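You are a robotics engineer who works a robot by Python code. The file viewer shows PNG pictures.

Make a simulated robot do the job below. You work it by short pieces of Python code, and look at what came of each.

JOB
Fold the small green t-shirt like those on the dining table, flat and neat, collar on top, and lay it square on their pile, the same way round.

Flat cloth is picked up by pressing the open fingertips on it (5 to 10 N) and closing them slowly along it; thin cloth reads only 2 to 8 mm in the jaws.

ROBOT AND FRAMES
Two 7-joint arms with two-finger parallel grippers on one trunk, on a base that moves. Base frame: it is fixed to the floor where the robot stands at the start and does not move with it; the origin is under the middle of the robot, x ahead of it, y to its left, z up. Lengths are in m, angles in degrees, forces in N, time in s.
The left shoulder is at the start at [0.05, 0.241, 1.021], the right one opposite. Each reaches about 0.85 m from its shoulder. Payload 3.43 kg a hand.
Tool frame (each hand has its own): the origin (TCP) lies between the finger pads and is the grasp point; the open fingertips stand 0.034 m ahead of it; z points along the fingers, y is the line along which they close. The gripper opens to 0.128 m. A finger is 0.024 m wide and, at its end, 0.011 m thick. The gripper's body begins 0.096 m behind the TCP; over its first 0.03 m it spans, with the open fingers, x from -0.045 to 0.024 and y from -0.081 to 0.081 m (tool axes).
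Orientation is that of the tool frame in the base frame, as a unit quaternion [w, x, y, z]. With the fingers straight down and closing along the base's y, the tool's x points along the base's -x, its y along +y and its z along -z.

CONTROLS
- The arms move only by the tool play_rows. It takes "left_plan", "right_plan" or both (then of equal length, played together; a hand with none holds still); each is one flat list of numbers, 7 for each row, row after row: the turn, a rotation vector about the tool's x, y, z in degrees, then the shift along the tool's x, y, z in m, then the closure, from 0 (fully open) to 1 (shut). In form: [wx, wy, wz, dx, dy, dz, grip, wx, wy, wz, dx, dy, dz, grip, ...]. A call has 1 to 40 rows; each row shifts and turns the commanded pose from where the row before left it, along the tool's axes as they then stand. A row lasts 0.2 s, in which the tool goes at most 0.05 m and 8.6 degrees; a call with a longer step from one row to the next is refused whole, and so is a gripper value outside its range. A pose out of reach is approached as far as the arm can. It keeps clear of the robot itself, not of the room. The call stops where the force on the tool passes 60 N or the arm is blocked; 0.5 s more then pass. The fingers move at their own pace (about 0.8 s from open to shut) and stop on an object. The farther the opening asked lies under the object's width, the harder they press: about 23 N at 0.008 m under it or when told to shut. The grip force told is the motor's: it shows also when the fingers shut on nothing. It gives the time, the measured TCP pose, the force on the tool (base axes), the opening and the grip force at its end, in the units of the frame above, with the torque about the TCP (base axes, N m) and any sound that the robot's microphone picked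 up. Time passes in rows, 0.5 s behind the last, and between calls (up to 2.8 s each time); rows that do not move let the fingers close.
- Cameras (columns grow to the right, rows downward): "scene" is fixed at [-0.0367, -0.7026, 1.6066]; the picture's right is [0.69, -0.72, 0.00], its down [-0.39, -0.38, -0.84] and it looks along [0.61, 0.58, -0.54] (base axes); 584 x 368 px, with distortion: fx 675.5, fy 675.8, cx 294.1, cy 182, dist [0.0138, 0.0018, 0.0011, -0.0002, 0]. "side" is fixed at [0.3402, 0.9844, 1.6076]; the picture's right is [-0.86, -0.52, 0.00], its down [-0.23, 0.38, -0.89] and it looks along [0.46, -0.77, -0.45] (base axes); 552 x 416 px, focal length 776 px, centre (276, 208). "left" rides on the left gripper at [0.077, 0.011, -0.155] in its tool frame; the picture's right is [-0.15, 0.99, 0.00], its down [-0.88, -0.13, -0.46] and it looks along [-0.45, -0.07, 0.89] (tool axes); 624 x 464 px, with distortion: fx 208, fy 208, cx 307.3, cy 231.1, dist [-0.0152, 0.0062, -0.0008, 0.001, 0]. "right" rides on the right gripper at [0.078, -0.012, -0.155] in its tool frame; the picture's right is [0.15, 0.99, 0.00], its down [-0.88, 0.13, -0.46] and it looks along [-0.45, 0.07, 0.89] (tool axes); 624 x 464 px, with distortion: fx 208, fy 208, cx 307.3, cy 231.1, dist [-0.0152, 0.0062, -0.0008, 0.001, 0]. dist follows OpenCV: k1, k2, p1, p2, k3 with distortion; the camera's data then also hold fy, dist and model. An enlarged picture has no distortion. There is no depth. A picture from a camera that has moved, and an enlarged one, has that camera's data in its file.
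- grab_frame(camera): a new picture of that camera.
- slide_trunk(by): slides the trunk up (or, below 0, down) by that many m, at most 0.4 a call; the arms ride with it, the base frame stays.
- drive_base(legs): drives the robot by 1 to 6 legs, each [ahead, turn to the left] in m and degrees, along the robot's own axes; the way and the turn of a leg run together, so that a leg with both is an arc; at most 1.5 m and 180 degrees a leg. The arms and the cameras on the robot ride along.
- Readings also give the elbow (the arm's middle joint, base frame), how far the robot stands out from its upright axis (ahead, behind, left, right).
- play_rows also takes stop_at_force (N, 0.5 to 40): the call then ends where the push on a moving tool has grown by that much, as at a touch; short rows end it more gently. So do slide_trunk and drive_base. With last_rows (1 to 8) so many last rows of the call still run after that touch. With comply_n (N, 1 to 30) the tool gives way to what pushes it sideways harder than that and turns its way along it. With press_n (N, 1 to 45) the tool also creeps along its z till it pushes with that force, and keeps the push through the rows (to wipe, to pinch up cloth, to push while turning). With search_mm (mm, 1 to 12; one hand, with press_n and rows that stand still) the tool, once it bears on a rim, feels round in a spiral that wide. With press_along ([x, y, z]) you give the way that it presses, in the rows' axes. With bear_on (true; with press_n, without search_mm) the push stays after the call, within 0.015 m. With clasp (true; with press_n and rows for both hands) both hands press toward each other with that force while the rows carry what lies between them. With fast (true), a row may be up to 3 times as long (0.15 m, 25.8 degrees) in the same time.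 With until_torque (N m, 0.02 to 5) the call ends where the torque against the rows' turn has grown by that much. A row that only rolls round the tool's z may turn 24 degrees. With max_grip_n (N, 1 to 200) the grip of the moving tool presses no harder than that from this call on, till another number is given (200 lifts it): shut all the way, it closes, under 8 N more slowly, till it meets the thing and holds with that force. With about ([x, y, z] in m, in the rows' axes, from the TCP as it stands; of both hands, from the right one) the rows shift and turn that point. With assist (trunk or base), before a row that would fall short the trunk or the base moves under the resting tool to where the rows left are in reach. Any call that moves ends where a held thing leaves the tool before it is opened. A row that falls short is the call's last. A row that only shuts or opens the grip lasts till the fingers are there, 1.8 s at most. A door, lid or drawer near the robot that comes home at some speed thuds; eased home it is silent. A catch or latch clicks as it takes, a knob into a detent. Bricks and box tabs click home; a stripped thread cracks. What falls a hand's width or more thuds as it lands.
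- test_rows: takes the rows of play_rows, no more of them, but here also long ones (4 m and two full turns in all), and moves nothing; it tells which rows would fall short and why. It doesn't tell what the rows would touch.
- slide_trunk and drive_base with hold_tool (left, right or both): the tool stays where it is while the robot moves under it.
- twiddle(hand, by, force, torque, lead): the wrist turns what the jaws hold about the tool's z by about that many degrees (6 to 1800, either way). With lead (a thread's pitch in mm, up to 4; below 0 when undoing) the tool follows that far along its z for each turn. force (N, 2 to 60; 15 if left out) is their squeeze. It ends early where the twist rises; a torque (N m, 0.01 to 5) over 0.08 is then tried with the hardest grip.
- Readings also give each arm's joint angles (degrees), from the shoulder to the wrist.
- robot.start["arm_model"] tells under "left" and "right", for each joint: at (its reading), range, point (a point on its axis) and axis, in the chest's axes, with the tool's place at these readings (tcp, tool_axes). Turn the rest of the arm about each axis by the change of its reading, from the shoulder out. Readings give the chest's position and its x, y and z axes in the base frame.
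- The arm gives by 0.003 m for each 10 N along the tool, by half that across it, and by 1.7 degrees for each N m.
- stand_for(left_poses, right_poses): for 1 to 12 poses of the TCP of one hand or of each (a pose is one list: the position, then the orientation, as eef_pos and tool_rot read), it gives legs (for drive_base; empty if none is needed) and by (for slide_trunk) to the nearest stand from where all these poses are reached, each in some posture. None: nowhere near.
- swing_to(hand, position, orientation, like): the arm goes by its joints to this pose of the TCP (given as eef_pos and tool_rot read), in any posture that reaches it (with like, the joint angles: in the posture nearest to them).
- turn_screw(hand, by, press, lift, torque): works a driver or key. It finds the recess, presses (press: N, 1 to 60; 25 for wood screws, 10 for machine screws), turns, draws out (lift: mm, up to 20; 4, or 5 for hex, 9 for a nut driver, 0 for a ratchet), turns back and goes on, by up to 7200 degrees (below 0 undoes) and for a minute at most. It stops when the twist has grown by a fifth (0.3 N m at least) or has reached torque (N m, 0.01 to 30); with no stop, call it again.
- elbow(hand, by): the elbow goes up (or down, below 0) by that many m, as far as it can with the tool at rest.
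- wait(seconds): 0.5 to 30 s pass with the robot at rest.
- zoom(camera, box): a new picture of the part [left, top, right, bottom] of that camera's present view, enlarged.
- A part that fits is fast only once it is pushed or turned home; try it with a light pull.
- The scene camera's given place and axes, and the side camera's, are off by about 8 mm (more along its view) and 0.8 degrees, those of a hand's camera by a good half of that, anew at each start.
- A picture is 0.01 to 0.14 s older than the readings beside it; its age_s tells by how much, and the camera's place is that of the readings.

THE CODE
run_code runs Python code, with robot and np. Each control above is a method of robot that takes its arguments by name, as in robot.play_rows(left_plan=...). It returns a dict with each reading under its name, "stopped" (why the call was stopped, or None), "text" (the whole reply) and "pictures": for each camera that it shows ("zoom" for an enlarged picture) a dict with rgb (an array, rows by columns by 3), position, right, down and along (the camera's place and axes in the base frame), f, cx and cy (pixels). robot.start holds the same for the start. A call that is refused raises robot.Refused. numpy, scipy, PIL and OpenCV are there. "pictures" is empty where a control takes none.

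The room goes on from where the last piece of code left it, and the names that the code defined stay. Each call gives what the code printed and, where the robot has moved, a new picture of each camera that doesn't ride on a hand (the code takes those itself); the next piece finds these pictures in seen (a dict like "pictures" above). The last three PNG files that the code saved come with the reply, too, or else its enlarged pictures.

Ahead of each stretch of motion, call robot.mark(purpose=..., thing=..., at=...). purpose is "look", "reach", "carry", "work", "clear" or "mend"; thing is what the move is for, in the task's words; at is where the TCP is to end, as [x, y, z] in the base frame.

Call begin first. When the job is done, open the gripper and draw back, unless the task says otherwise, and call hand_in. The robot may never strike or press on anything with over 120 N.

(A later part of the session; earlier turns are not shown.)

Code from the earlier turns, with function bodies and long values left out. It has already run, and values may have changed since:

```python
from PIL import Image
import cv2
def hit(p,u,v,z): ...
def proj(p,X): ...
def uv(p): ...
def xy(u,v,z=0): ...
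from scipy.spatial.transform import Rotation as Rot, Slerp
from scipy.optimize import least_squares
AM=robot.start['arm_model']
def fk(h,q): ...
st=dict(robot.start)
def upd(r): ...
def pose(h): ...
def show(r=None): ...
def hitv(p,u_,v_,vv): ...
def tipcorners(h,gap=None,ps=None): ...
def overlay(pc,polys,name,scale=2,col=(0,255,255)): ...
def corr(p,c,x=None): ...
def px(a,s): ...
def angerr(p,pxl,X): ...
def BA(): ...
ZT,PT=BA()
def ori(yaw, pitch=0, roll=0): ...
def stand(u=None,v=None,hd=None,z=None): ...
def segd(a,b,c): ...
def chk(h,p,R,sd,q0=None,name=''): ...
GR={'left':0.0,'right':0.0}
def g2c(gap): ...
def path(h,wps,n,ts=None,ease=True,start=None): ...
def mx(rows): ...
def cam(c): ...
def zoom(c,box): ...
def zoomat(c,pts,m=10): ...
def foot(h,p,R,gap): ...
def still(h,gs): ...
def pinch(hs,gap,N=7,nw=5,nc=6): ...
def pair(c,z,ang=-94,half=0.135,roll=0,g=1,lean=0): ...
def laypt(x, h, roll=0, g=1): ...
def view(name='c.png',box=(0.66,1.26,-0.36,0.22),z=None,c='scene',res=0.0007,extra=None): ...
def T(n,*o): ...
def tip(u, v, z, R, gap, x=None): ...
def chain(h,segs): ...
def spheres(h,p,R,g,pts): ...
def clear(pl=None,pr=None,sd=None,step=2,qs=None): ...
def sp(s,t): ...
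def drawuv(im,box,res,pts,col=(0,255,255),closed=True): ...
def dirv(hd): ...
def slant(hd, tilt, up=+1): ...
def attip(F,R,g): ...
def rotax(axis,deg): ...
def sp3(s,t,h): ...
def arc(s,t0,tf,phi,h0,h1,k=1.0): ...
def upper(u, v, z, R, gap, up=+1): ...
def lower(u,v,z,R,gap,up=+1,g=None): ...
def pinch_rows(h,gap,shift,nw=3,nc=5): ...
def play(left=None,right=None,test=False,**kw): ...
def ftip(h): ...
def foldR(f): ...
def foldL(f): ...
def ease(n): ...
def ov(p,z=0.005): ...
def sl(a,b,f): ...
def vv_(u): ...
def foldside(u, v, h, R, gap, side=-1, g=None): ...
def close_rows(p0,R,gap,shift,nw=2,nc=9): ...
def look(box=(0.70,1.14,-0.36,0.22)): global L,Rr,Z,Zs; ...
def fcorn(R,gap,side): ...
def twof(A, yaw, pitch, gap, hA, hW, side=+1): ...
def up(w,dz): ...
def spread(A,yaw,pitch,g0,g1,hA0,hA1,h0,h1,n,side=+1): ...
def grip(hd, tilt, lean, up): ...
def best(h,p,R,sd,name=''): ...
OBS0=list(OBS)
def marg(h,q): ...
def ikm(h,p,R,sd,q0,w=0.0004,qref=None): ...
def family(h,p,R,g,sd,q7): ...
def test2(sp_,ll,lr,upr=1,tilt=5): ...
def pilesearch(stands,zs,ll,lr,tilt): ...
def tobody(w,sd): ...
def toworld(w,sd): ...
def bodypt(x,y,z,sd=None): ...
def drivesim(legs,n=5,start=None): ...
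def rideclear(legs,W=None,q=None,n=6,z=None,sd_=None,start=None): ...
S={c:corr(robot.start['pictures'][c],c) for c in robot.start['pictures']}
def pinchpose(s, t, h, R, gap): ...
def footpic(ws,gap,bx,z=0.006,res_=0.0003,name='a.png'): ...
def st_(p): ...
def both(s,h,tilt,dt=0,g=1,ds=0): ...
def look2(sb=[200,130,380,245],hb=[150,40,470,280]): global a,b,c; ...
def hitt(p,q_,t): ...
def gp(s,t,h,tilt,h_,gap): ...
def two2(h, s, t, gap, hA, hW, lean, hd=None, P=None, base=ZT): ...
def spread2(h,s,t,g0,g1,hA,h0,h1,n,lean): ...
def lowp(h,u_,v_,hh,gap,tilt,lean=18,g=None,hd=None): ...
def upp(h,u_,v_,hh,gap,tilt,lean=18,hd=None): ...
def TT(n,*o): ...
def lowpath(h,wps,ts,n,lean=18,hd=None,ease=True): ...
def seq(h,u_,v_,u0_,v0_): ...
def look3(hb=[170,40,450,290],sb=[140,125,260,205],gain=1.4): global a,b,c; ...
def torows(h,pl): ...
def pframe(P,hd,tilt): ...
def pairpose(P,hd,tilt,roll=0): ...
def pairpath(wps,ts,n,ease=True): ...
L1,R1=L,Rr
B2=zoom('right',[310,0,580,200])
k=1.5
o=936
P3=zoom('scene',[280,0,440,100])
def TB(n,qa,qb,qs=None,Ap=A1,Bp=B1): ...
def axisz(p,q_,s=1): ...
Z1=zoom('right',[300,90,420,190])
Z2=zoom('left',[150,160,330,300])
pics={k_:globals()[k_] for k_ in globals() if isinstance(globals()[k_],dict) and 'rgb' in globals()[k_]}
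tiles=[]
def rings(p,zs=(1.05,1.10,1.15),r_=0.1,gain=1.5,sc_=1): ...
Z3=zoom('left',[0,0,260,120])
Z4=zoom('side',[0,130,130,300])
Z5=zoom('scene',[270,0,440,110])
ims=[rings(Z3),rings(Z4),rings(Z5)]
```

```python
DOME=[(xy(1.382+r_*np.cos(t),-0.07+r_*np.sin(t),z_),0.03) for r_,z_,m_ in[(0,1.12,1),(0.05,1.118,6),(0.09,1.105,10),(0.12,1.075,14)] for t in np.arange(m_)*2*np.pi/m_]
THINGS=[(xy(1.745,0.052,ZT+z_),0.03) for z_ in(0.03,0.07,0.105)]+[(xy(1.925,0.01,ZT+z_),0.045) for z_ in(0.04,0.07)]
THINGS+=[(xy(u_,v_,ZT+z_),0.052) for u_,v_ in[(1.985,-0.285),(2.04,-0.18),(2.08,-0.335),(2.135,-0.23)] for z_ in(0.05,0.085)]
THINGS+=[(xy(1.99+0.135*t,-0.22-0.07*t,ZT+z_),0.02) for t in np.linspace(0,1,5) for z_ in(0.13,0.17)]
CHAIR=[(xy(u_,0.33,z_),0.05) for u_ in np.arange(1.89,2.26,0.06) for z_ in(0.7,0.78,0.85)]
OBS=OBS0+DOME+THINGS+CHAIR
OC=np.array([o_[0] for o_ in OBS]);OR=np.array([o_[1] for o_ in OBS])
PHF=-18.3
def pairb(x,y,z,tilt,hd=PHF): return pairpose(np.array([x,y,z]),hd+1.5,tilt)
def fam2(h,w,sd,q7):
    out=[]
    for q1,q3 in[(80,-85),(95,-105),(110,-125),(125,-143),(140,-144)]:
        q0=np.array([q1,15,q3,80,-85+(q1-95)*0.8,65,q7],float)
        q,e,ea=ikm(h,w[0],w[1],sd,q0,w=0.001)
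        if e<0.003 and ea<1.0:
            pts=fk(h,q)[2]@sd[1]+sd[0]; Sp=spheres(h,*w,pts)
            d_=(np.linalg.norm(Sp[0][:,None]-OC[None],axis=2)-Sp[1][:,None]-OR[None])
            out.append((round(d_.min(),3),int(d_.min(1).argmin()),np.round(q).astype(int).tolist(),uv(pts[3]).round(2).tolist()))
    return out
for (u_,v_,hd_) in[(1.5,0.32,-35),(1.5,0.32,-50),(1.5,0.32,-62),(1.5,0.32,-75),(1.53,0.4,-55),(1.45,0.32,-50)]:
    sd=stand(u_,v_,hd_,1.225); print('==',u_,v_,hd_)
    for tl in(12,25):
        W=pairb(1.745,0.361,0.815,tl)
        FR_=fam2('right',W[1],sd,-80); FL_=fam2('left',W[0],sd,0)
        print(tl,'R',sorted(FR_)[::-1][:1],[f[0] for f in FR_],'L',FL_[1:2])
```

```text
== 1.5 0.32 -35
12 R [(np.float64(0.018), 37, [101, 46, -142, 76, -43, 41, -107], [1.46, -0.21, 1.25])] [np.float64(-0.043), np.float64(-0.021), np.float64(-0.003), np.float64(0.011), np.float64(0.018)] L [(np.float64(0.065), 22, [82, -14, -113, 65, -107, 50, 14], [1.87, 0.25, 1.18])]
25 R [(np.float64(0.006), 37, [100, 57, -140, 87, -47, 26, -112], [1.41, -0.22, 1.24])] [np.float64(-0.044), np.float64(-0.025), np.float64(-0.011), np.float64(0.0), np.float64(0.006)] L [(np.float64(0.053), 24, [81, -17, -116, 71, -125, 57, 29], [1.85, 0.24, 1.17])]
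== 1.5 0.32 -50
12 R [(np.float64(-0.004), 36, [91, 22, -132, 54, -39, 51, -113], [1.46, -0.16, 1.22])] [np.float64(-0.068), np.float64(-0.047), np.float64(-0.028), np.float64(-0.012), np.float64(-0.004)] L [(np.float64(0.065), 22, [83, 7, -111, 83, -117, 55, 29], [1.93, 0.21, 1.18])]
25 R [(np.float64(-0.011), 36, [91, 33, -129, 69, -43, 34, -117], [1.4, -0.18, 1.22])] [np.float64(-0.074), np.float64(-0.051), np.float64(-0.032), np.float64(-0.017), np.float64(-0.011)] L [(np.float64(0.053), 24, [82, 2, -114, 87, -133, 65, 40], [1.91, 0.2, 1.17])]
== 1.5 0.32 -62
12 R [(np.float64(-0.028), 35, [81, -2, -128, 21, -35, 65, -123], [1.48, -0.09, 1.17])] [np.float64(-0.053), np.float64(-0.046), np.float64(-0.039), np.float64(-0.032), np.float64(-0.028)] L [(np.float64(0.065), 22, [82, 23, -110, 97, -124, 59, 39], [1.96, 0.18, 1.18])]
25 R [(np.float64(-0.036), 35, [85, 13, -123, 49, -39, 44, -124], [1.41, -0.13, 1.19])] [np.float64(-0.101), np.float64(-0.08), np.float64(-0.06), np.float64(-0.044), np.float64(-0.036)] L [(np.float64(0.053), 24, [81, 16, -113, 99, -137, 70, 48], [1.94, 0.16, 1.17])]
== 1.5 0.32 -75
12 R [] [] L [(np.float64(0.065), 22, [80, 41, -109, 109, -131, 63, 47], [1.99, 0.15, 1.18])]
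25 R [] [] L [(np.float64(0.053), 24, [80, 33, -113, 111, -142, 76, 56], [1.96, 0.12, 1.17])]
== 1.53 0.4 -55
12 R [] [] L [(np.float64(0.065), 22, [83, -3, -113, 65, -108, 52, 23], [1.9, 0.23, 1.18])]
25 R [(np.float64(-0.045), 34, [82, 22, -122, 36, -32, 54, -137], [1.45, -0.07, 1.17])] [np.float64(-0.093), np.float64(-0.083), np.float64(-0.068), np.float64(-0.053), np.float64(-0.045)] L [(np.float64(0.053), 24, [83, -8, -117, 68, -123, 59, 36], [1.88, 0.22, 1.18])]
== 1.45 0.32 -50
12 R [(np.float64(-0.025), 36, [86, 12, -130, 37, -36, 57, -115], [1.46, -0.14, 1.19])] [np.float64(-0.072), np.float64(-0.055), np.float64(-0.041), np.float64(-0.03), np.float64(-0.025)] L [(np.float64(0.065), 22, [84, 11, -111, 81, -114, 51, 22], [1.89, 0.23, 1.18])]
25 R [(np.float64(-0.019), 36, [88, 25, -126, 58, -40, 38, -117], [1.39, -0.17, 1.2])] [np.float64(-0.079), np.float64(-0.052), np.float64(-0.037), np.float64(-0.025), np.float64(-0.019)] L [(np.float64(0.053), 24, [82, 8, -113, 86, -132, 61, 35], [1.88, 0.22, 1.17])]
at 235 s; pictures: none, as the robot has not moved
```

```python
def bestR(w,sd,q3s=(-143,)):
    out=[]
    for q1,q3 in[(125,-143),(140,-144)]:
        q0=np.array([q1,25,q3,70,-45,50,-110],float)
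        q,e,ea=ikm('right',w[0],w[1],sd,q0,w=0.001)
        if e<0.003 and ea<1.0:
            pts=fk('right',q)[2]@sd[1]+sd[0]; Sp=spheres('right',*w,pts)
            d_=(np.linalg.norm(Sp[0][:,None]-OC[None],axis=2)-Sp[1][:,None]-OR[None])
            out.append((float(round(d_.min(),3)),int(d_.min(1).argmin()),np.round(q).astype(int).tolist(),uv(pts[3]).round(2).tolist()))
    return max(out) if out else None
for (u_,v_,hd_) in[(1.52,0.345,-25),(1.52,0.335,-35),(1.52,0.32,-45),(1.58,0.335,-35),(1.58,0.32,-45),(1.58,0.31,-55),(1.63,0.32,-45)]:
    sd=stand(u_,v_,hd_,1.225); print('==',u_,v_,hd_)
    for x_,z_,tl in[(1.745,0.815,15),(1.745,0.815,3),(1.755,0.86,15),(1.755,0.86,3),(1.775,0.89,10)]:
        W=pairb(x_,0.361,z_,tl); FL_=fam2('left',W[0],sd,0)
        print((x_,z_,tl),bestR(W[1],sd),'L',FL_[0][2] if FL_ else None)
def poselist(w): q_=Rot.from_matrix(w[1]).as_quat(); return [float(x) for x in list(w[0])+[q_[3],*q_[:3]]]
W=pairb(1.745,0.361,0.815,15)
r_=robot.stand_for(left_poses=[poselist(W[0])],right_poses=[poselist(W[1])]); print(r_['text'])
if r_.get('legs'): print(drivesim(r_['legs'])[-1])
```

```text
== 1.52 0.345 -25
(1.745, 0.815, 15) (0.021, 37, [107, 71, -144, 85, -54, 40, -108], [1.44, -0.2, 1.24]) L None
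(1.745, 0.815, 3) (0.039, 37, [104, 60, -144, 75, -48, 52, -106], [1.5, -0.2, 1.25]) L None
(1.755, 0.86, 15) (0.024, 37, [115, 73, -144, 87, -58, 47, -103], [1.43, -0.2, 1.25]) L None
(1.755, 0.86, 3) (0.044, 37, [111, 61, -144, 76, -50, 58, -103], [1.49, -0.2, 1.27]) L None
(1.775, 0.89, 10) (0.041, 37, [116, 65, -144, 80, -52, 55, -102], [1.47, -0.2, 1.27]) L None
== 1.52 0.335 -35
(1.745, 0.815, 15) (0.021, 37, [103, 51, -144, 79, -42, 38, -113], [1.45, -0.2, 1.25]) L [73, -16, -101, 62, -122, 60, 13]
(1.745, 0.815, 3) (0.032, 37, [100, 41, -144, 66, -38, 53, -110], [1.51, -0.19, 1.25]) L [72, -15, -96, 54, -107, 59, -2]
(1.755, 0.86, 15) (0.031, 37, [109, 52, -144, 80, -44, 43, -109], [1.45, -0.2, 1.27]) L [78, -15, -99, 65, -118, 63, 11]
(1.755, 0.86, 3) (0.041, 37, [105, 42, -144, 67, -38, 57, -107], [1.5, -0.19, 1.27]) L [76, -14, -93, 57, -104, 63, -2]
(1.775, 0.89, 10) (0.044, 37, [110, 45, -144, 72, -39, 53, -108], [1.48, -0.19, 1.29]) L [81, -13, -94, 61, -109, 64, 3]
== 1.52 0.32 -45
(1.745, 0.815, 15) (0.016, 37, [99, 34, -142, 71, -34, 39, -116], [1.46, -0.19, 1.25]) L [72, 0, -99, 79, -129, 65, 24]
(1.745, 0.815, 3) (0.02, 37, [95, 24, -142, 55, -32, 56, -112], [1.51, -0.17, 1.24]) L [72, 2, -95, 74, -113, 60, 12]
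(1.755, 0.86, 15) (0.029, 37, [105, 34, -143, 72, -34, 43, -113], [1.45, -0.18, 1.28]) L [77, 1, -97, 82, -124, 68, 22]
(1.755, 0.86, 3) (0.032, 37, [101, 24, -143, 56, -31, 60, -110], [1.51, -0.17, 1.26]) L [77, 4, -93, 76, -109, 64, 12]
(1.775, 0.89, 10) (0.037, 37, [105, 27, -142, 62, -31, 55, -111], [1.49, -0.17, 1.28]) L [81, 4, -94, 79, -114, 67, 15]
== 1.58 0.335 -35
(1.745, 0.815, 15) (0.032, 37, [106, 63, -144, 87, -51, 39, -111], [1.45, -0.2, 1.25]) L [64, -20, -94, 64, -135, 68, 15]
(1.745, 0.815, 3) (0.049, 37, [103, 53, -144, 77, -47, 51, -108], [1.51, -0.2, 1.26]) L [71, -19, -98, 58, -111, 60, 8]
(1.755, 0.86, 15) (0.037, 37, [113, 64, -144, 89, -54, 45, -107], [1.44, -0.2, 1.27]) L [76, -20, -98, 67, -122, 67, 18]
(1.755, 0.86, 3) (0.056, 37, [110, 53, -144, 78, -48, 56, -105], [1.5, -0.2, 1.28]) L [76, -18, -95, 61, -108, 64, 8]
(1.775, 0.89, 10) (0.054, 37, [115, 57, -144, 82, -49, 53, -105], [1.48, -0.2, 1.29]) L [80, -18, -95, 64, -111, 66, 11]
== 1.58 0.32 -45
(1.745, 0.815, 15) (0.03, 37, [102, 44, -144, 81, -40, 37, -116], [1.46, -0.19, 1.26]) L [71, -7, -101, 79, -131, 69, 30]
(1.745, 0.815, 3) (0.042, 37, [100, 34, -144, 69, -38, 52, -111], [1.51, -0.19, 1.26]) L [71, -3, -97, 76, -117, 63, 21]
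(1.755, 0.86, 15) (0.041, 37, [109, 44, -144, 82, -41, 42, -112], [1.46, -0.19, 1.28]) L [77, -6, -98, 83, -126, 71, 29]
(1.755, 0.86, 3) (0.052, 37, [106, 34, -144, 70, -37, 56, -109], [1.51, -0.18, 1.28]) L [76, -2, -94, 79, -113, 66, 20]
(1.775, 0.89, 10) (0.055, 37, [110, 37, -144, 75, -37, 51, -111], [1.49, -0.18, 1.3]) L [80, -2, -94, 81, -116, 70, 23]
== 1.58 0.31 -55
(1.745, 0.815, 15) (0.023, 37, [98, 28, -140, 71, -35, 41, -119], [1.46, -0.18, 1.25]) L [70, 6, -99, 92, -135, 74, 38]
(1.745, 0.815, 3) (0.031, 37, [95, 18, -141, 56, -33, 57, -114], [1.51, -0.16, 1.24]) L [70, 11, -94, 90, -123, 66, 30]
(1.755, 0.86, 15) (0.036, 37, [104, 28, -140, 72, -34, 45, -116], [1.46, -0.17, 1.28]) L [76, 8, -96, 96, -130, 77, 37]
(1.755, 0.86, 3) (0.042, 37, [100, 18, -141, 58, -32, 61, -113], [1.51, -0.16, 1.26]) L [75, 13, -93, 93, -118, 69, 30]
(1.775, 0.89, 10) (0.047, 37, [104, 21, -139, 63, -32, 55, -114], [1.49, -0.16, 1.28]) L [79, 12, -93, 95, -120, 74, 32]
== 1.63 0.32 -45
(1.745, 0.815, 15) (0.041, 37, [104, 53, -144, 87, -47, 38, -115], [1.46, -0.19, 1.26]) L [71, -14, -102, 78, -131, 71, 35]
(1.745, 0.815, 3) (0.058, 37, [103, 43, -144, 77, -45, 50, -110], [1.51, -0.19, 1.26]) L [70, -9, -98, 76, -120, 64, 27]
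(1.755, 0.86, 15) (0.049, 37, [111, 54, -144, 89, -49, 43, -112], [1.45, -0.19, 1.28]) L [76, -12, -99, 81, -126, 74, 34]
(1.755, 0.86, 3) (0.066, 37, [109, 44, -144, 79, -44, 55, -108], [1.51, -0.19, 1.28]) L [76, -8, -95, 79, -115, 67, 26]
(1.775, 0.89, 10) (0.066, 37, [113, 47, -144, 83, -44, 51, -109], [1.49, -0.19, 1.3]) L [80, -8, -95, 81, -118, 72, 29]
legs: None
by: None
at 237 s; pictures: scene, side
```

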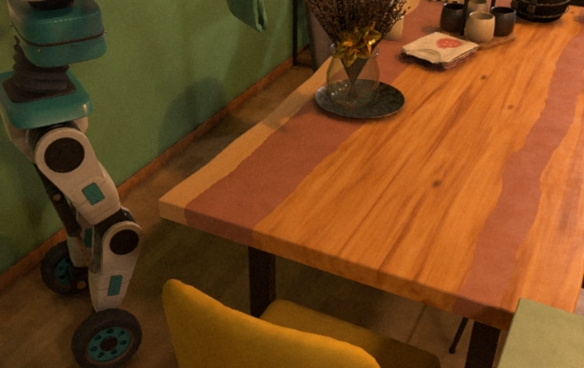

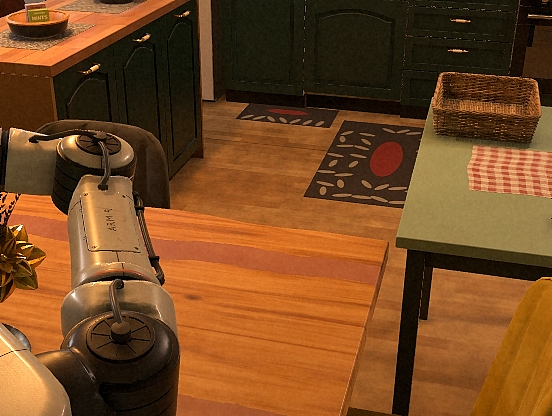

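```python
def camfor(h,w):
    p,R=pose(h); pic=L1 if h=='left' else R1
    Tm=w[1]@R.T; d_=dict(pic)
    d_['position']=w[0]+Tm@(np.array(pic['position'])-p)
    for k_ in('right','down','along'): d_[k_]=Tm@np.array(pic[k_])
    return d_
Pm=(ftip('left')+ftip('right'))/2; hdn=drivesim([])[0][2]; print(uv(Pm),hdn)
q0s={h:np.array(st[h+'_joint angles']) for h in('left','right')}
for dh,tl,dz,fw in[(0,45,0.05,0.06),(0,55,0.05,0.08),(-10,45,0.05,0.06),(-20,45,0.05,0.06),(20,45,0.05,0.06)]:
    W=pairpose(Pm+[0,0,dz]+dirv(hdn)*fw,hdn+1.5+dh,tl)
    cm=camfor('left',W[0]); print(dh,tl,[proj(cm,xy(1.382,-0.07,z_)[None])[0].round().tolist() for z_ in(1.1,1.15,1.2)],uv(cm['position']))
```

```text
[1.4176 0.3016 1.0777] -34.1
0 45 [[208.0, -95.0], [158.0, -138.0], [84.0, -206.0]] [1.3645 0.4036 1.2607]
0 55 [[228.0, -112.0], [178.0, -145.0], [111.0, -195.0]] [1.3637 0.4035 1.231 ]
-10 45 [[202.0, -27.0], [161.0, -51.0], [108.0, -84.0]] [1.3897 0.4193 1.2607]
-20 45 [[199.0, 25.0], [164.0, 11.0], [121.0, -7.0]] [1.4171 0.4305 1.2607]
20 45 [[237.0, -384.0], [120.0, -683.0], [-285.0, -1735.0]] [1.3243 0.3602 1.2607]
at 237 s; pictures: none, as the robot has not moved
```

```python
s1=[*uv(Pm),hdn+1.5,20]
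chkp=pairpose(Pm,hdn+1.5,20); print([(np.round(w[0]-pose(h)[0],4),np.round(np.degrees(Rot.from_matrix(pose(h)[1].T@w[1]).magnitude()),2)) for w,h in zip(chkp,('left','right'))])
s2=[*uv(Pm+dirv(hdn)*0.075+[0,0,0.01]),hdn+1.5-24,45]
pl,pr=pairpath([s1,s2],[0,1],9)
q=clear(pl,pr); play(pl,pr,test=True)
cm=camfor('left',pl[-1]); print([proj(cm,xy(1.382,-0.07,z_)[None])[0].round().tolist() for z_ in(1.1,1.15,1.2)],uv(cm['position']))
```

```text
[(array([-0.0003,  0.0005,  0.0001]), np.float64(0.61)), (array([-0.0001, -0.0004, -0.0003]), np.float64(0.42))]
{'arms': (np.float64(0.038), 0, (25, 25)), 'obs': (np.float64(0.136), 8, 'right', 7), 'ik': (np.float64(0.0), 8, 'right')} {'left': array([ 99.,  39., -92.,  83., -78.,  46., -80.]), 'right': array([ 107.,   22.,  -99.,  102., -122.,   78.,   13.])}
[(4.8, 0.0133), (4.8, 0.0054)] every row is in reach
[[173.0, 23.0], [132.0, 8.0], [80.0, -13.0]] [1.441  0.4252 1.2207]
at 241 s; pictures: scene, side
```

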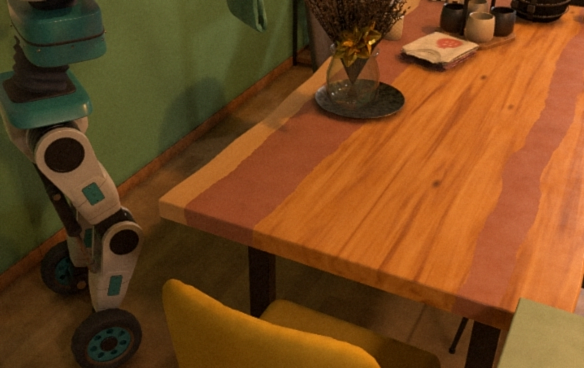

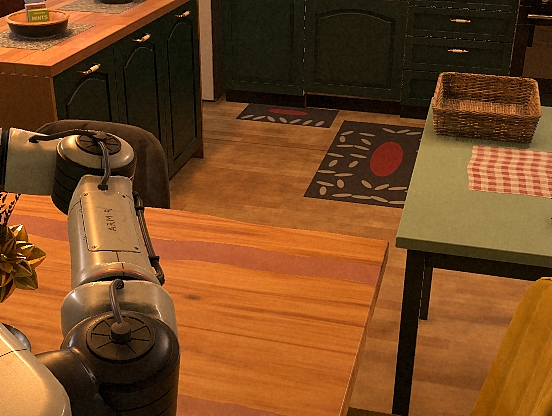

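```python
s2=[*uv(Pm+dirv(hdn)*0.075+[0,0,0.01]),hdn+1.5-33,45]
pl,pr=pairpath([s1,s2],[0,1],10)
q=clear(pl,pr); play(pl,pr,test=True)
robot.mark(purpose='look',thing='twigs in the vase (height, to reach over them)',at=list(pl[-1][0]))
play(pl,pr)
L2=cam('left'); R2=cam('right'); Z6=zoom('left',[40,0,300,190])
Image.fromarray(np.hstack([L2['rgb'],R2['rgb']])).resize((1872,696),Image.LANCZOS).save('h.png')
Image.fromarray(rings(Z6,(1.10,1.15,1.2),gain=1.8)).resize((1248,916),Image.LANCZOS).save('a.png')
```

```text
{'arms': (np.float64(0.038), 0, (25, 25)), 'obs': (np.float64(0.145), 9, 'right', 7), 'ik': (np.float64(0.0), 9, 'right')} {'left': array([  95.,   35.,  -86.,   72.,  -68.,   53., -100.]), 'right': array([ 110.,   15., -102.,   99., -119.,   84.,   23.])}
[(5.1, 0.0135), (5.1, 0.0048)] every row is in reach
t 246.0 stopped None base [0.7228, 0.872, -16.5] uv [0.9516 0.6143] chest z 1.2071 out [0.68, 0.28, 0.46, 0.36]
  left tcp uv [1.5386 0.313  1.1103] F [2.6, 0.4, 3.5] gap 0.0074 gf 21.9 elb uv [1.436  0.7667 1.238 ] q [96.6, 35.0, -89.9, 72.3, -65.2, 50.8, -100.6]
  right tcp uv [1.4044 0.2489 1.1102] F [1.8, 0.8, -1.6] gap 0.0078 gf 22.6 elb uv [1.0616 0.1612 1.276 ] q [103.5, 16.3, -94.1, 98.9, -124.9, 89.5, 19.6]
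at 246 s; pictures: scene, side, h.png, a.png
```

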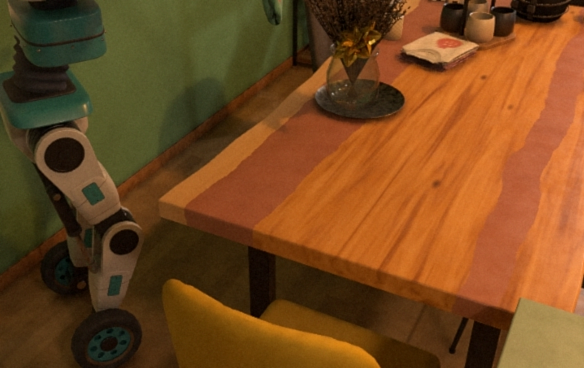

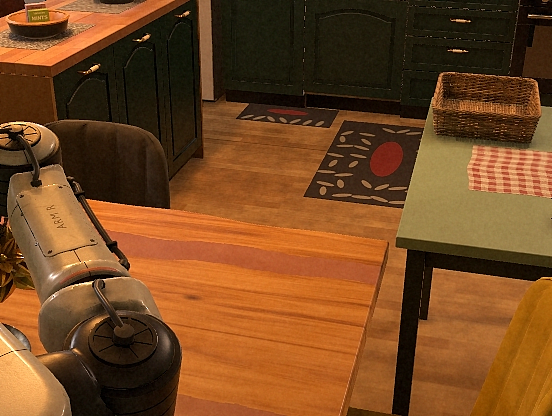

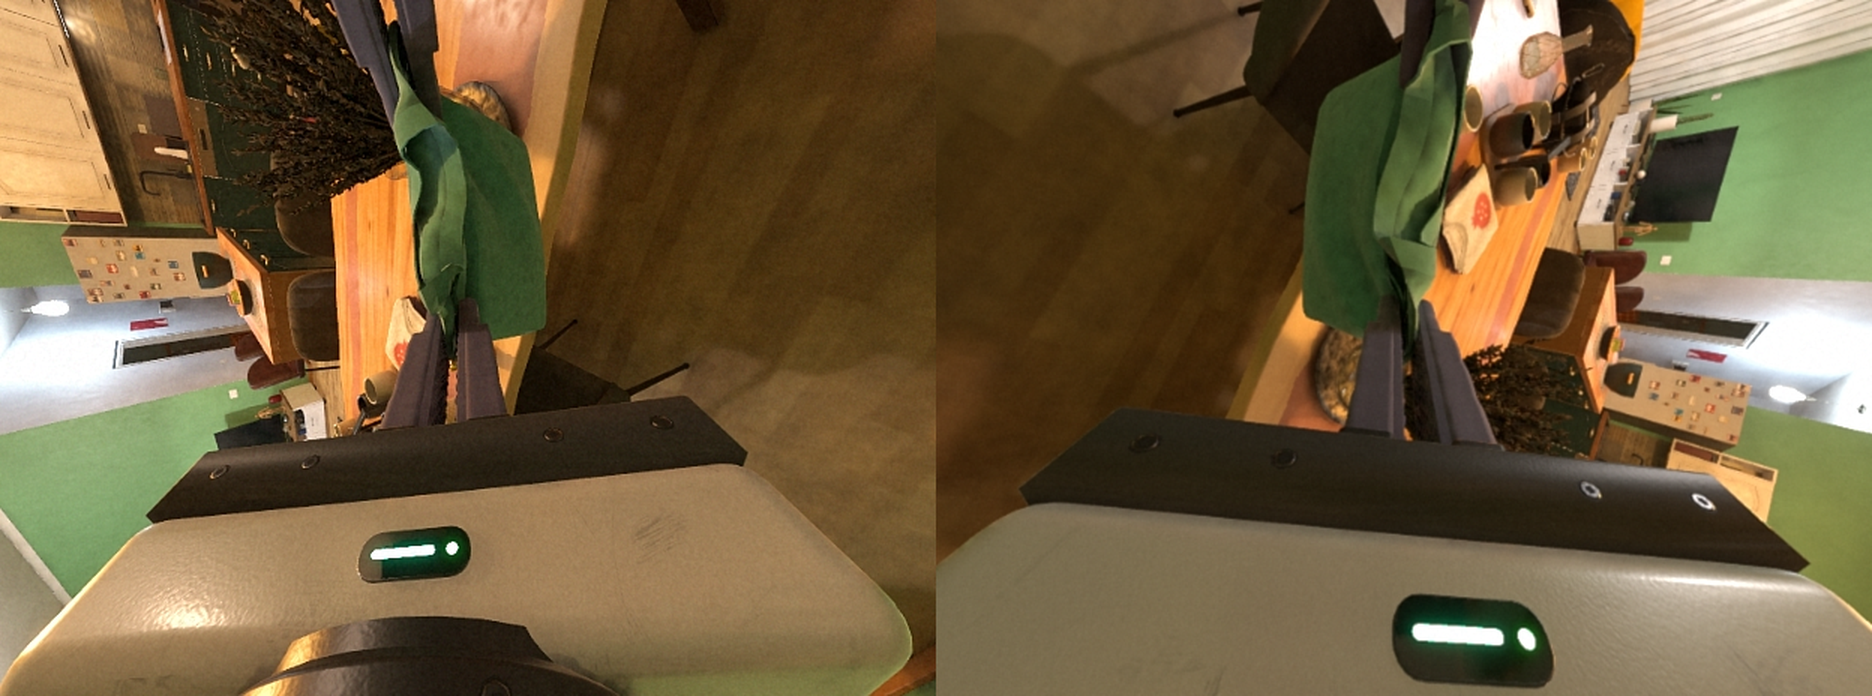

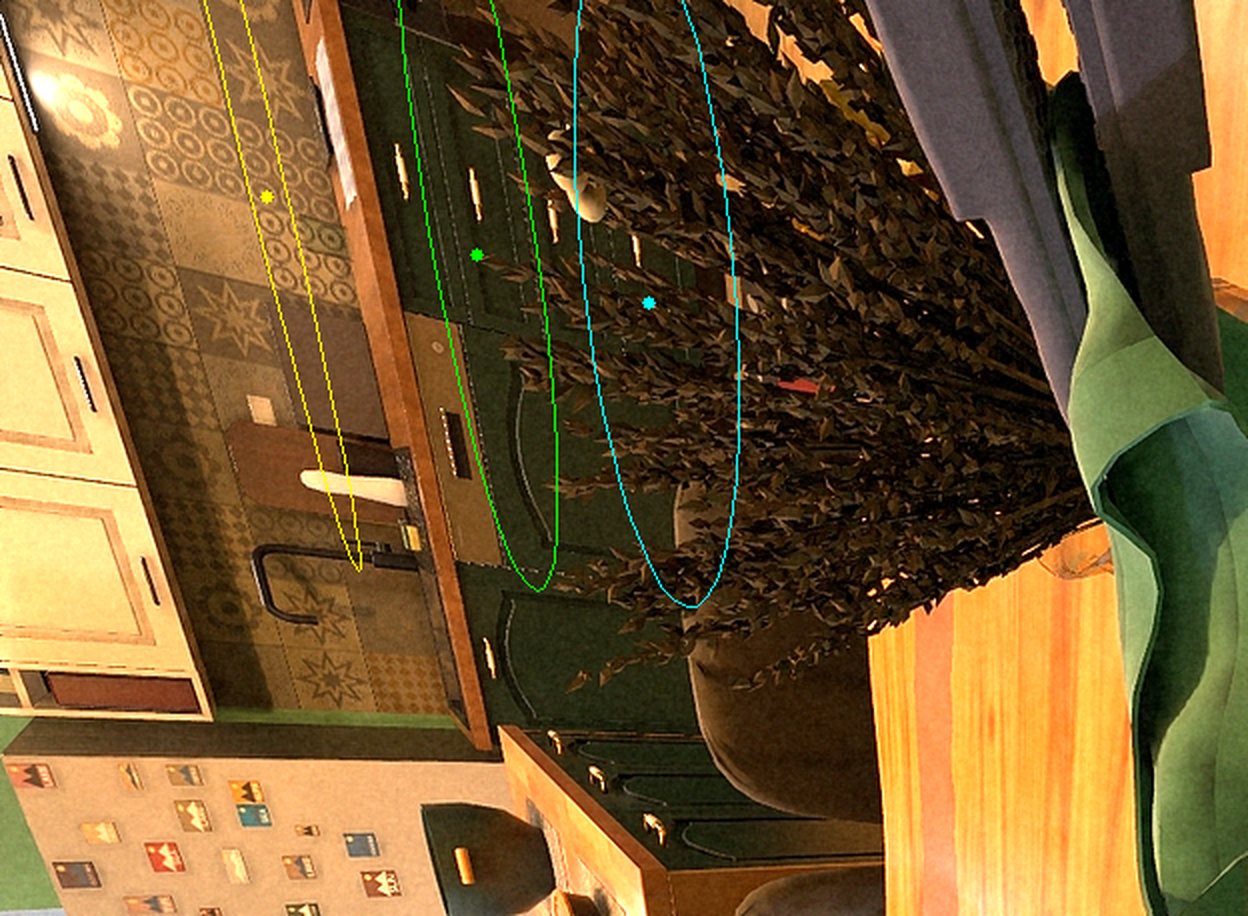

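```python
print('foot',uv(hit(L2,*px((688,366),1.5),0.005)),uv(hit(R2,*px((1175-936,113),1.5),0.005)),'front',uv(hit(L2,*px((576,321),1.5),0.005)),'far',uv(hit(R2,*px((1240-936,12),1.5),0.005)))
print('seatcorner',[uv(hit(R2,*px((1246-936,72),1.5),z_)).round(3) for z_ in(0.42,0.48)])
VX=xy(1.382,-0.07,0)
def dbouq(P_):
    r_=np.linalg.norm(P_[:,:2]-VX[:2],axis=1); z_=P_[:,2]
    rr=np.interp(z_,[0.76,0.9,1.03,1.15],[0.125,0.09,0.14,0.14])
    dr=r_-rr; dz=z_-1.15
    return np.where((dr>0)&(dz>0),np.hypot(dr,dz),np.maximum(dr,dz))
def armsph(h,w,pts):
    Sp=spheres(h,*w,pts); C=list(Sp[0][:28]); Rd=list(Sp[1][:28])
    for t in np.linspace(0,1,11): C.append(pts[5]*(1-t)+pts[3]*t); Rd.append(0.042 if t<0.95 else 0.062)
    for t in np.linspace(0.1,1,10): C.append(pts[3]*(1-t)+pts[1]*t); Rd.append(0.046 if t<0.75 else 0.062)
    return np.array(C),np.array(Rd)
OBS2=THINGS+CHAIR; OC2=np.array([o_[0] for o_ in OBS2]); OR2=np.array([o_[1] for o_ in OBS2])
def armclear(h,w,q,sd):
    pts=fk(h,q)[2]@sd[1]+sd[0]; C,Rd=armsph(h,w,pts); db=dbouq(C)-Rd
    do=(np.linalg.norm(C[:,None]-OC2[None],axis=2)-Rd[:,None]-OR2[None]).min()
    return float(db.min().round(3)),int(db.argmin()),float(do.round(3)),uv(pts[3]).round(3).tolist()
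def solveq3(h,w,sd,q3,q0):
    m=AM[h]; lo=np.array(m['range'])[:,0]+1; hi=np.array(m['range'])[:,1]-1
    p=sd[1]@(w[0]-sd[0]); R=sd[1]@w[1]
    def f(q):
        P_,R_,_=fk(h,q); return np.r_[(P_-p)*10,Rot.from_matrix(R_@R.T).as_rotvec()*2,(q[2]-q3)*0.01]
    r_=least_squares(f,np.clip(q0,lo+.1,hi-.1),bounds=(lo,hi)); return r_.x,np.linalg.norm(f(r_.x)[:6])
for (u_,v_,hd_) in[(1.50,0.335,-38),(1.53,0.335,-38),(1.53,0.32,-45),(1.56,0.335,-38),(1.56,0.32,-45),(1.60,0.32,-45)]:
    sd=stand(u_,v_,hd_,1.228); print('==',u_,v_,hd_)
    for x_,z_,tl in[(1.745,0.818,12),(1.745,0.818,0),(1.76,0.87,5)]:
        W=pairb(x_,0.361,z_,tl); o_=[]
        for q3 in(-120,-132,-142):
            q,e=solveq3('right',W[1],sd,q3,np.array([100,40,q3,70,-40,50,-110.])); o_.append((armclear('right',W[1],q,sd)[:2],round(e,3)))
        print((x_,z_,tl),o_,np.round(q))
```

```text
foot [1.8732 0.2911 0.005 ] [1.8749 0.2891 0.005 ] front [ 1.8617 -0.1304  0.005 ] far [2.2741 0.2764 0.005 ]
seatcorner [array([1.881, 0.255, 0.42 ]), array([1.842, 0.264, 0.48 ])]
== 1.5 0.335 -38
(1.745, 0.818, 12) [((0.0, 38), np.float64(0.0)), ((0.017, 46), np.float64(0.0)), ((0.02, 47), np.float64(0.0))] [  99.   40. -142.   69.  -36.   44. -113.]
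(1.745, 0.818, 0) [((-0.007, 38), np.float64(0.0)), ((0.012, 38), np.float64(0.0)), ((0.017, 46), np.float64(0.0))] [  94.   30. -142.   52.  -33.   61. -111.]
(1.76, 0.87, 5) [((0.017, 46), np.float64(0.0)), ((0.02, 47), np.float64(0.0)), ((0.022, 47), np.float64(0.0))] [ 102.   34. -142.   60.  -34.   58. -110.]
== 1.53 0.335 -38
(1.745, 0.818, 12) [((0.003, 38), np.float64(0.0)), ((0.018, 46), np.float64(0.0)), ((0.021, 47), np.float64(0.0))] [ 101.   46. -142.   74.  -41.   42. -112.]
(1.745, 0.818, 0) [((0.001, 38), np.float64(0.0)), ((0.016, 46), np.float64(0.0)), ((0.019, 46), np.float64(0.0))] [  97.   36. -142.   60.  -37.   58. -110.]
(1.76, 0.87, 5) [((0.018, 46), np.float64(0.0)), ((0.022, 47), np.float64(0.0)), ((0.024, 47), np.float64(0.0))] [ 105.   39. -142.   67.  -39.   57. -108.]
== 1.53 0.32 -45
(1.745, 0.818, 12) [((0.001, 38), np.float64(0.0)), ((0.017, 46), np.float64(0.0)), ((0.02, 47), np.float64(0.0))] [  99.   33. -142.   69.  -35.   43. -114.]
(1.745, 0.818, 0) [((-0.006, 38), np.float64(0.0)), ((0.013, 38), np.float64(0.0)), ((0.017, 46), np.float64(0.0))] [  95.   24. -142.   53.  -33.   60. -111.]
(1.76, 0.87, 5) [((0.018, 46), np.float64(0.0)), ((0.021, 47), np.float64(0.0)), ((0.022, 47), np.float64(0.0))] [ 103.   27. -142.   61.  -33.   58. -110.]
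== 1.56 0.335 -38
(1.745, 0.818, 12) [((0.005, 38), np.float64(0.0)), ((0.018, 46), np.float64(0.0)), ((0.021, 46), np.float64(0.0))] [ 102.   51. -142.   79.  -45.   42. -112.]
(1.745, 0.818, 0) [((0.007, 38), np.float64(0.0)), ((0.017, 46), np.float64(0.0)), ((0.021, 46), np.float64(0.0))] [  99.   41. -142.   66.  -41.   56. -109.]
(1.76, 0.87, 5) [((0.018, 46), np.float64(0.0)), ((0.023, 46), np.float64(0.0)), ((0.027, 46), np.float64(0.0))] [ 107.   45. -142.   73.  -43.   56. -107.]
== 1.56 0.32 -45
(1.745, 0.818, 12) [((0.003, 38), np.float64(0.0)), ((0.018, 46), np.float64(0.0)), ((0.022, 47), np.float64(0.0))] [ 100.   39. -142.   75.  -39.   42. -113.]
(1.745, 0.818, 0) [((0.002, 38), np.float64(0.0)), ((0.016, 46), np.float64(0.0)), ((0.02, 46), np.float64(0.0))] [  97.   29. -142.   61.  -36.   57. -110.]
(1.76, 0.87, 5) [((0.018, 46), np.float64(0.0)), ((0.022, 47), np.float64(0.0)), ((0.024, 47), np.float64(0.0))] [ 105.   33. -142.   68.  -37.   56. -109.]
== 1.6 0.32 -45
(1.745, 0.818, 12) [((0.005, 38), np.float64(0.0)), ((0.019, 46), np.float64(0.0)), ((0.023, 46), np.float64(0.0))] [ 102.   46. -142.   81.  -45.   41. -113.]
(1.745, 0.818, 0) [((0.009, 38), np.float64(0.0)), ((0.019, 46), np.float64(0.0)), ((0.023, 46), np.float64(0.0))] [ 100.   36. -142.   69.  -42.   55. -109.]
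(1.76, 0.87, 5) [((0.019, 46), np.float64(0.0)), ((0.024, 46), np.float64(0.0)), ((0.029, 46), np.float64(0.0))] [ 107.   40. -142.   75.  -42.   55. -108.]
at 246 s; pictures: none, as the robot has not moved
```

```python
TT('kneeL',(L1,(775,313),1.5),(R1,(1078-936,185),1.5)); TT('kneeR',(L1,(772,125),1.5),(R1,(1075-936,312),1.5))
HDF=-21.0
def pairb(x,y,z,tilt,hd=HDF): return pairpose(np.array([x,y,z]),hd,tilt)
u0,v0,hdn=drivesim([])[0]
s3=[*uv(bodypt(0.57,-0.03,1.14)),hdn+18,30]
pl,pr=pairpath([s2,s3],[0,1],11)
q=clear(pl,pr); play(pl,pr,test=True)
sdn=stand()
qR,e=solveq3('right',pr[-1],sdn,-135,q['right']); print(np.round(qR),e,fk('right',qR)[2][3].round(3),fk('right',q['right'])[2][3].round(3))
def ride2(legs,W,q,z,n=10,start=None):
    sd_=stand(); out=[]
    for u_,v_,hd_ in drivesim(legs,n,start):
        sd=stand(u_,v_,hd_,z); row=[]
        for h in('left','right'):
            w=toworld(tobody(W[h],sd_),sd); row.append(armclear(h,w,q[h],sd))
            if h=='left': tipL=w[0]+w[1][:,2]*0.034; wall=1.05-max(row[0][3][1]+0.065,v_+0.31)
            else: tipR=w[0]+w[1][:,2]*0.034
        cor=np.array([tipR+(tipR-tipL)*0.25-[0,0,dz_] for dz_ in(0,0.08,0.16)])
        out.append((row[1][0],row[1][1],row[0][0],min(row[0][2],row[1][2]),round(dbouq(cor).min(),3),round(wall,3),round(np.hypot(u_-1.874,v_-0.29),3)))
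    o_=np.array(out); print('end',np.round([u_,v_,hd_],3),'R',o_[:,0].min(),o_[o_[:,0].argmin(),1],'L',o_[:,2].min(),'things',o_[:,3].min(),'cloth',o_[:,4].min(),'wall',o_[:,5].min(),'foot',o_[:,6].min())
for legs in([[0.08,14],[0.33,0],[0.25,-22]],[[0.1,16],[0.25,0],[0.315,-24]]):
    ride2(legs,dict(left=pl[-1],right=pr[-1]),dict(left=q['left'],right=qR),1.228)
```

```text
kneeL [ 3.2945 -2.2039] h 8.056 [0.0468, 0.0468]
kneeR [0.9947 0.384 ] h -0.262 [0.0001, 0.0001]
{'arms': (np.float64(0.038), 0, (25, 25)), 'obs': (np.float64(0.128), 6, 'right', 7), 'ik': (np.float64(0.0), 10, 'right')} {'left': array([119.,  27., -97., 102., -94.,  72.,  -0.]), 'right': array([107.,  38., -86.,  88., -80.,  71., -59.])}
[(5.9, 0.0166), (5.9, 0.0099)] every row is in reach
[ 138.   28. -135.   88.  -39.   45.  -76.] 5.0045156885887715e-15 [ 0.247 -0.373  0.201] [ 0.295 -0.416  0.075]
end [  1.546   0.337 -42.   ] R 0.036 48.0 L 0.256 things 0.235 cloth 0.108 wall 0.126 foot 0.332
end [  1.55    0.337 -42.   ] R 0.036 48.0 L 0.256 things 0.234 cloth 0.108 wall 0.126 foot 0.328
at 247 s; pictures: scene, side
```

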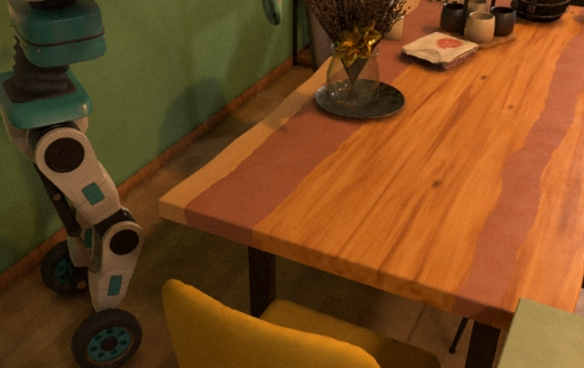

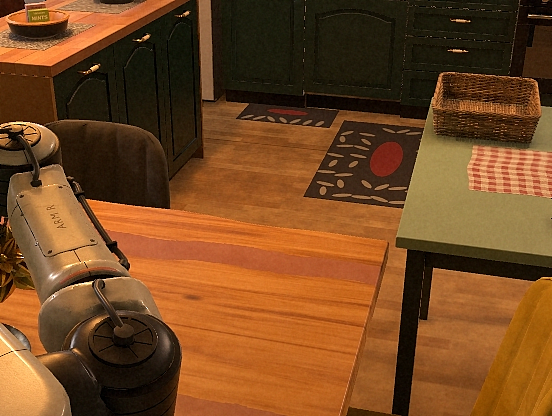

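```python
robot.mark(purpose='carry',thing='small green t-shirt (folded)',at=list(pr[-1][0]+[0,0,0.02]))
play(pl,pr)
r=robot.slide_trunk(by=float(st['trunk travel left (down, up)'][1])); upd(r); show()
qn=np.array(st['right_joint angles']); qR,e=solveq3('right',(*pose('right'),1),stand(),-137,qn)
dzE=fk('right',qR)[2][3][2]-fk('right',qn)[2][3][2]; print(dzE,st['trunk travel left (down, up)'],fk('right',qn)[2][1])
r=robot.elbow(hand='right',by=float(dzE)); upd(r); show(); print(r['text'][-300:])
```

```text
t 249.3 stopped None base [0.7228, 0.872, -16.5] uv [0.9516 0.6143] chest z 1.2063 out [0.61, 0.28, 0.42, 0.48]
  left tcp uv [1.4078 0.3431 1.1684] F [0.5, 0.0, 1.2] gap 0.0074 gf 21.3 elb uv [1.3845 0.7462 1.378 ] q [127.6, 25.3, -106.6, 102.4, -87.5, 64.4, -0.7]
  right tcp uv [1.3706 0.1993 1.1674] F [1.8, -0.6, -2.9] gap 0.0078 gf 21.9 elb uv [0.963  0.0979 1.268 ] q [103.2, 38.0, -80.7, 88.1, -82.9, 73.2, -57.9]
t 250.2 stopped None base [0.7228, 0.872, -16.5] uv [0.9516 0.6143] chest z 1.2297 out [0.61, 0.28, 0.42, 0.48]
  left tcp uv [1.4082 0.3427 1.1896] F [-0.7, -1.0, 4.0] gap 0.0074 gf 21.9 elb uv [1.3845 0.7462 1.401 ] q [127.6, 25.2, -107.0, 102.5, -87.6, 64.0, -0.6]
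  right tcp uv [1.3704 0.1993 1.1898] F [1.9, -1.5, -2.7] gap 0.0078 gf 22.9 elb uv [0.9643 0.0986 1.29  ] q [102.8, 37.8, -80.3, 87.9, -83.0, 73.7, -58.2]
0.1454872457674772 [-0.401, 0.0] [ 0.05   -0.2411  0.    ]
t 252.1 stopped None base [0.7228, 0.872, -16.5] uv [0.9516 0.6143] chest z 1.2303 out [0.61, 0.28, 0.42, 0.44]
  left tcp uv [1.408  0.3431 1.1905] F [-0.9, -1.4, 3.9] gap 0.0074 gf 21.0 elb uv [1.3845 0.7462 1.402 ] q [127.6, 25.2, -106.9, 102.5, -87.6, 63.9, -0.6]
  right tcp uv [1.3702 0.1994 1.1907] F [3.0, -0.2, -2.5] gap 0.0078 gf 22.8 elb uv [0.9448 0.1698 1.438 ] q [140.0, 26.6, -137.8, 88.0, -36.1, 43.7, -78.3]
elbow: [0.85, 0.446, 1.438]
trunk travel left (down, up): [-0.401, 0.0]
robot x, y, heading: [0.7228, 0.872, -16.5]
stands out: [0.61, 0.28, 0.42, 0.44]
chest position: [0.7228, 0.8685, 1.2303]
chest axes: [[0.9576, -0.2882, 0.0002], [0.2882, 0.9576, -0.0003], [-0.0001, 0.0004, 1.0]]
stops so far: 2
at 252 s; pictures: scene, side
```

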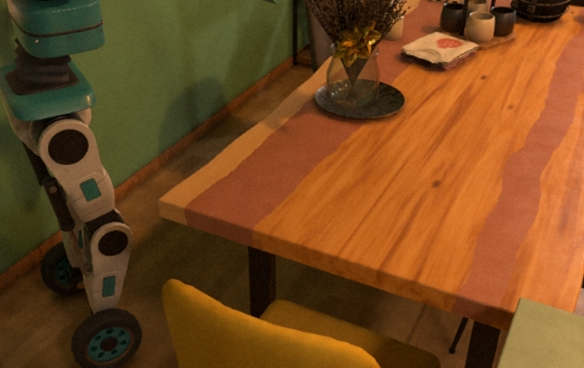

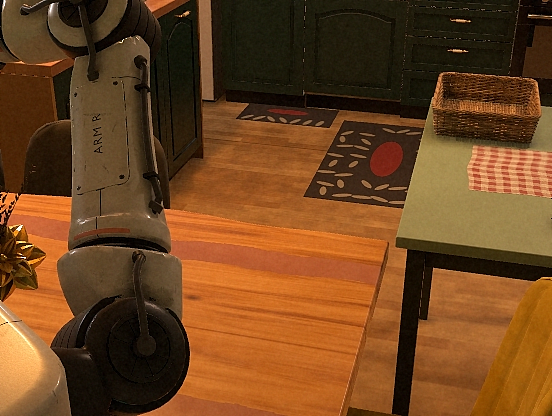

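```python
def curW(): return {h:(*pose(h),GR[h]) for h in('left','right')},{h:np.array(st[h+'_joint angles']) for h in('left','right')}
W_,q_=curW(); ride2([[0.08,14],[0.33,0],[0.25,-22]],W_,q_,1.23)
robot.mark(purpose='carry',thing='small green t-shirt (folded)',at=list(xy(1.83,0.16,1.19)))
r=robot.drive_base(legs=[[0.08,14],[0.33,0]]); upd(r); show()
L3=cam('left'); R3=cam('right')
Image.fromarray(np.hstack([L3['rgb'],R3['rgb']])).resize((1872,696),Image.LANCZOS).save('h.png')
```

```text
end [  1.546   0.337 -42.   ] R 0.037 48.0 L 0.257 things 0.237 cloth 0.108 wall 0.126 foot 0.332
t 255.4 stopped None base [1.1326, 0.8418, -2.4] uv [1.3333 0.4623] chest z 1.2303 out [0.61, 0.28, 0.42, 0.44]
  left tcp uv [1.8391 0.3137 1.1913] F [-0.2, 0.0, 2.6] gap 0.0074 gf 21.7 elb uv [1.7186 0.6985 1.402 ] q [127.7, 25.2, -107.0, 102.7, -87.8, 64.0, -0.1]
  right tcp uv [1.8376 0.1651 1.1919] F [1.1, 0.3, -2.2] gap 0.0078 gf 21.6 elb uv [1.4328 0.0316 1.438 ] q [139.9, 26.7, -137.5, 87.9, -36.3, 44.0, -78.1]
at 256 s; pictures: scene, side, h.png
```

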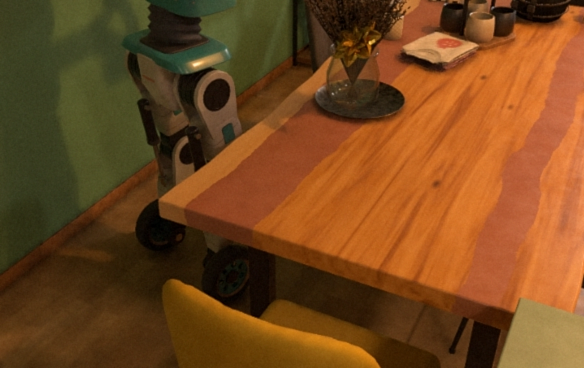

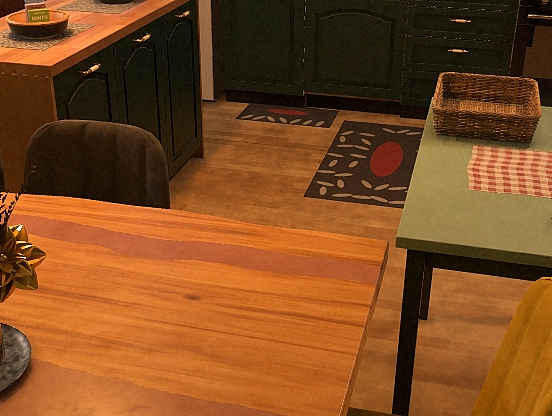

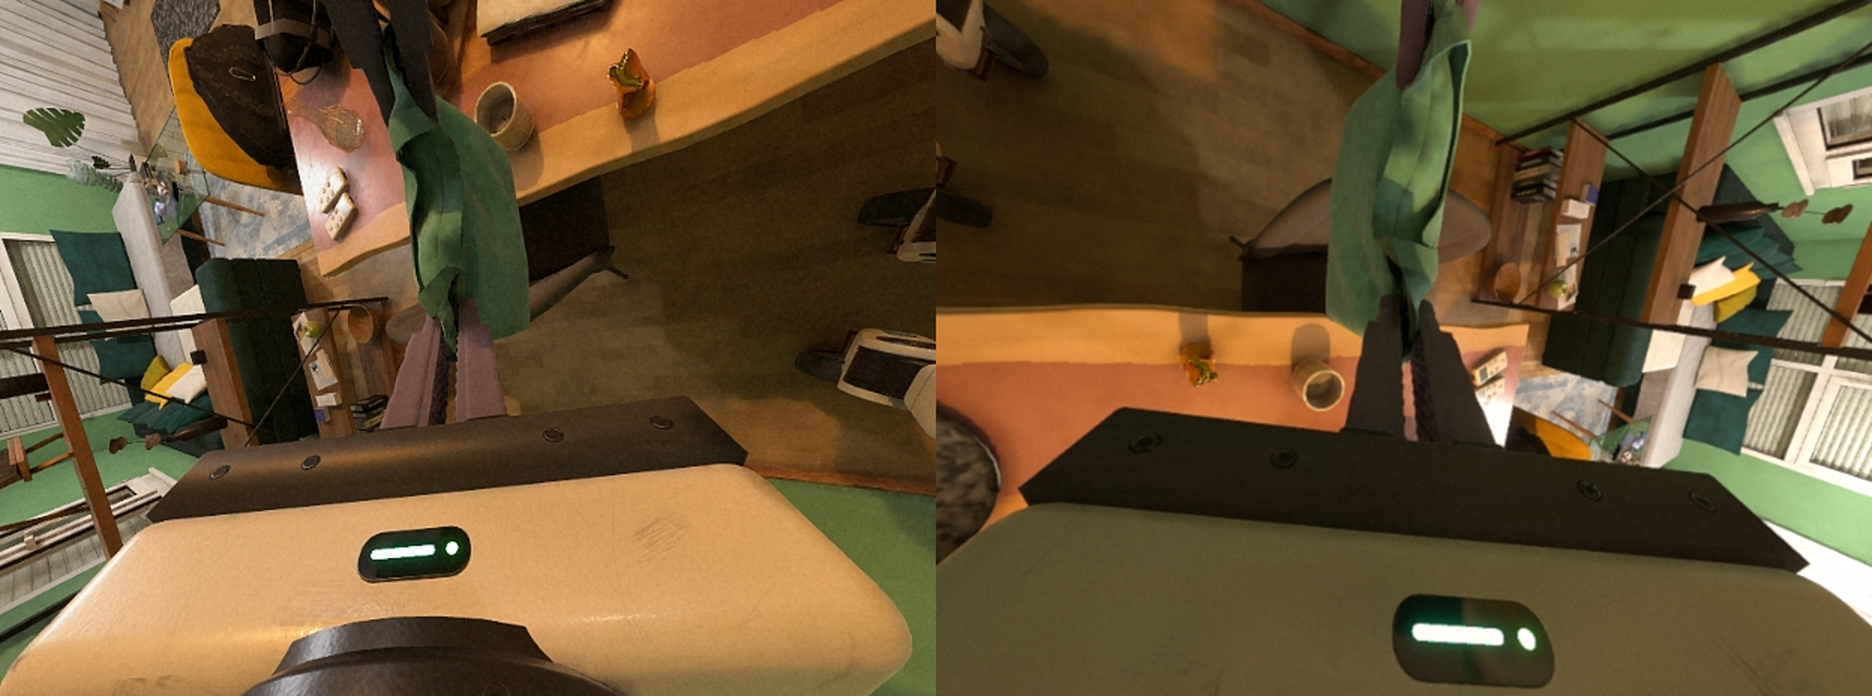

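```python
Vref=zoom('scene',[280,0,440,125])
def laycheck(sd,Ws,qL,qR,q3=-138):
    for W in Ws:
        qL,eL,_=ikm('left',W[0][0],W[0][1],sd,qL); qR,eR=solveq3('right',W[1],sd,q3,qR)
        print('L',np.round(qL).astype(int),round(eL,3),armclear('left',W[0],qL,sd)[:3],'R',np.round(qR).astype(int),round(eR,3),armclear('right',W[1],qR,sd))
W_,q_=curW()
Ws=[pairb(1.865,0.359,0.99,30),pairb(1.81,0.359,0.93,30),pairb(1.77,0.359,0.87,28),pairb(1.747,0.359,0.817,25),pairb(1.70,0.359,0.822,12)]
for legs in([[0.25,-22]],[[0.25,-25]]):
    e=drivesim(legs,20)[-1]; ride2(legs,W_,q_,1.23); laycheck(stand(*e,1.23),Ws,q_['left'],q_['right'])
```

```text
end [  1.547   0.335 -41.9  ] R 0.036 48.0 L 0.37 things 0.237 cloth 0.381 wall 0.278 foot 0.331
L [ 106   -7 -115   73 -102   55   14] 0.0 (0.247, 25, 0.095) R [ 115   41 -138   73  -34   41 -111] 0.0 (0.031, 47, 0.125, [1.465, -0.173, 1.318])
L [ 102  -12 -119   79 -111   55   28] 0.0 (0.193, 25, 0.124) R [ 111   50 -138   85  -44   33 -109] 0.0 (0.028, 47, 0.135, [1.417, -0.183, 1.292])
L [  95  -16 -122   78 -117   54   36] 0.0 (0.16, 25, 0.078) R [ 105   55 -138   88  -48   29 -110] 0.0 (0.025, 46, 0.152, [1.399, -0.186, 1.265])
L [  88  -19 -125   74 -120   51   38] 0.0 (0.155, 25, 0.048) R [  98   54 -138   85  -47   26 -114] 0.0 (0.003, 35, 0.171, [1.407, -0.188, 1.243])
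L [  87  -15 -118   75 -108   49   30] 0.0 (0.145, 25, 0.065) R [ 101   54 -138   85  -54   41 -102] 0.0 (0.017, 35, 0.214, [1.405, -0.187, 1.254])
end [  1.543   0.329 -44.9  ] R 0.035 48.0 L 0.349 things 0.239 cloth 0.37 wall 0.278 foot 0.334
L [ 107   -2 -116   79 -105   56   17] 0.0 (0.247, 25, 0.095) R [ 113   34 -138   69  -30   41 -113] 0.0 (0.031, 47, 0.125, [1.468, -0.168, 1.32])
L [ 102   -7 -119   84 -114   56   32] 0.0 (0.193, 25, 0.124) R [ 110   44 -138   82  -40   32 -111] 0.0 (0.028, 47, 0.135, [1.42, -0.18, 1.296])
L [  96  -11 -122   83 -120   56   39] 0.0 (0.16, 25, 0.078) R [ 104   48 -138   85  -44   28 -112] 0.0 (0.025, 47, 0.152, [1.402, -0.185, 1.268])
L [  89  -14 -125   79 -123   53   41] 0.0 (0.155, 25, 0.048) R [  97   48 -138   83  -43   26 -115] 0.0 (0.004, 35, 0.171, [1.408, -0.187, 1.244])
L [  88  -11 -118   80 -111   50   34] 0.0 (0.145, 25, 0.065) R [ 101   48 -138   83  -51   41 -103] 0.0 (0.018, 35, 0.214, [1.407, -0.186, 1.256])
at 256 s; pictures: 497_zoom.png
```

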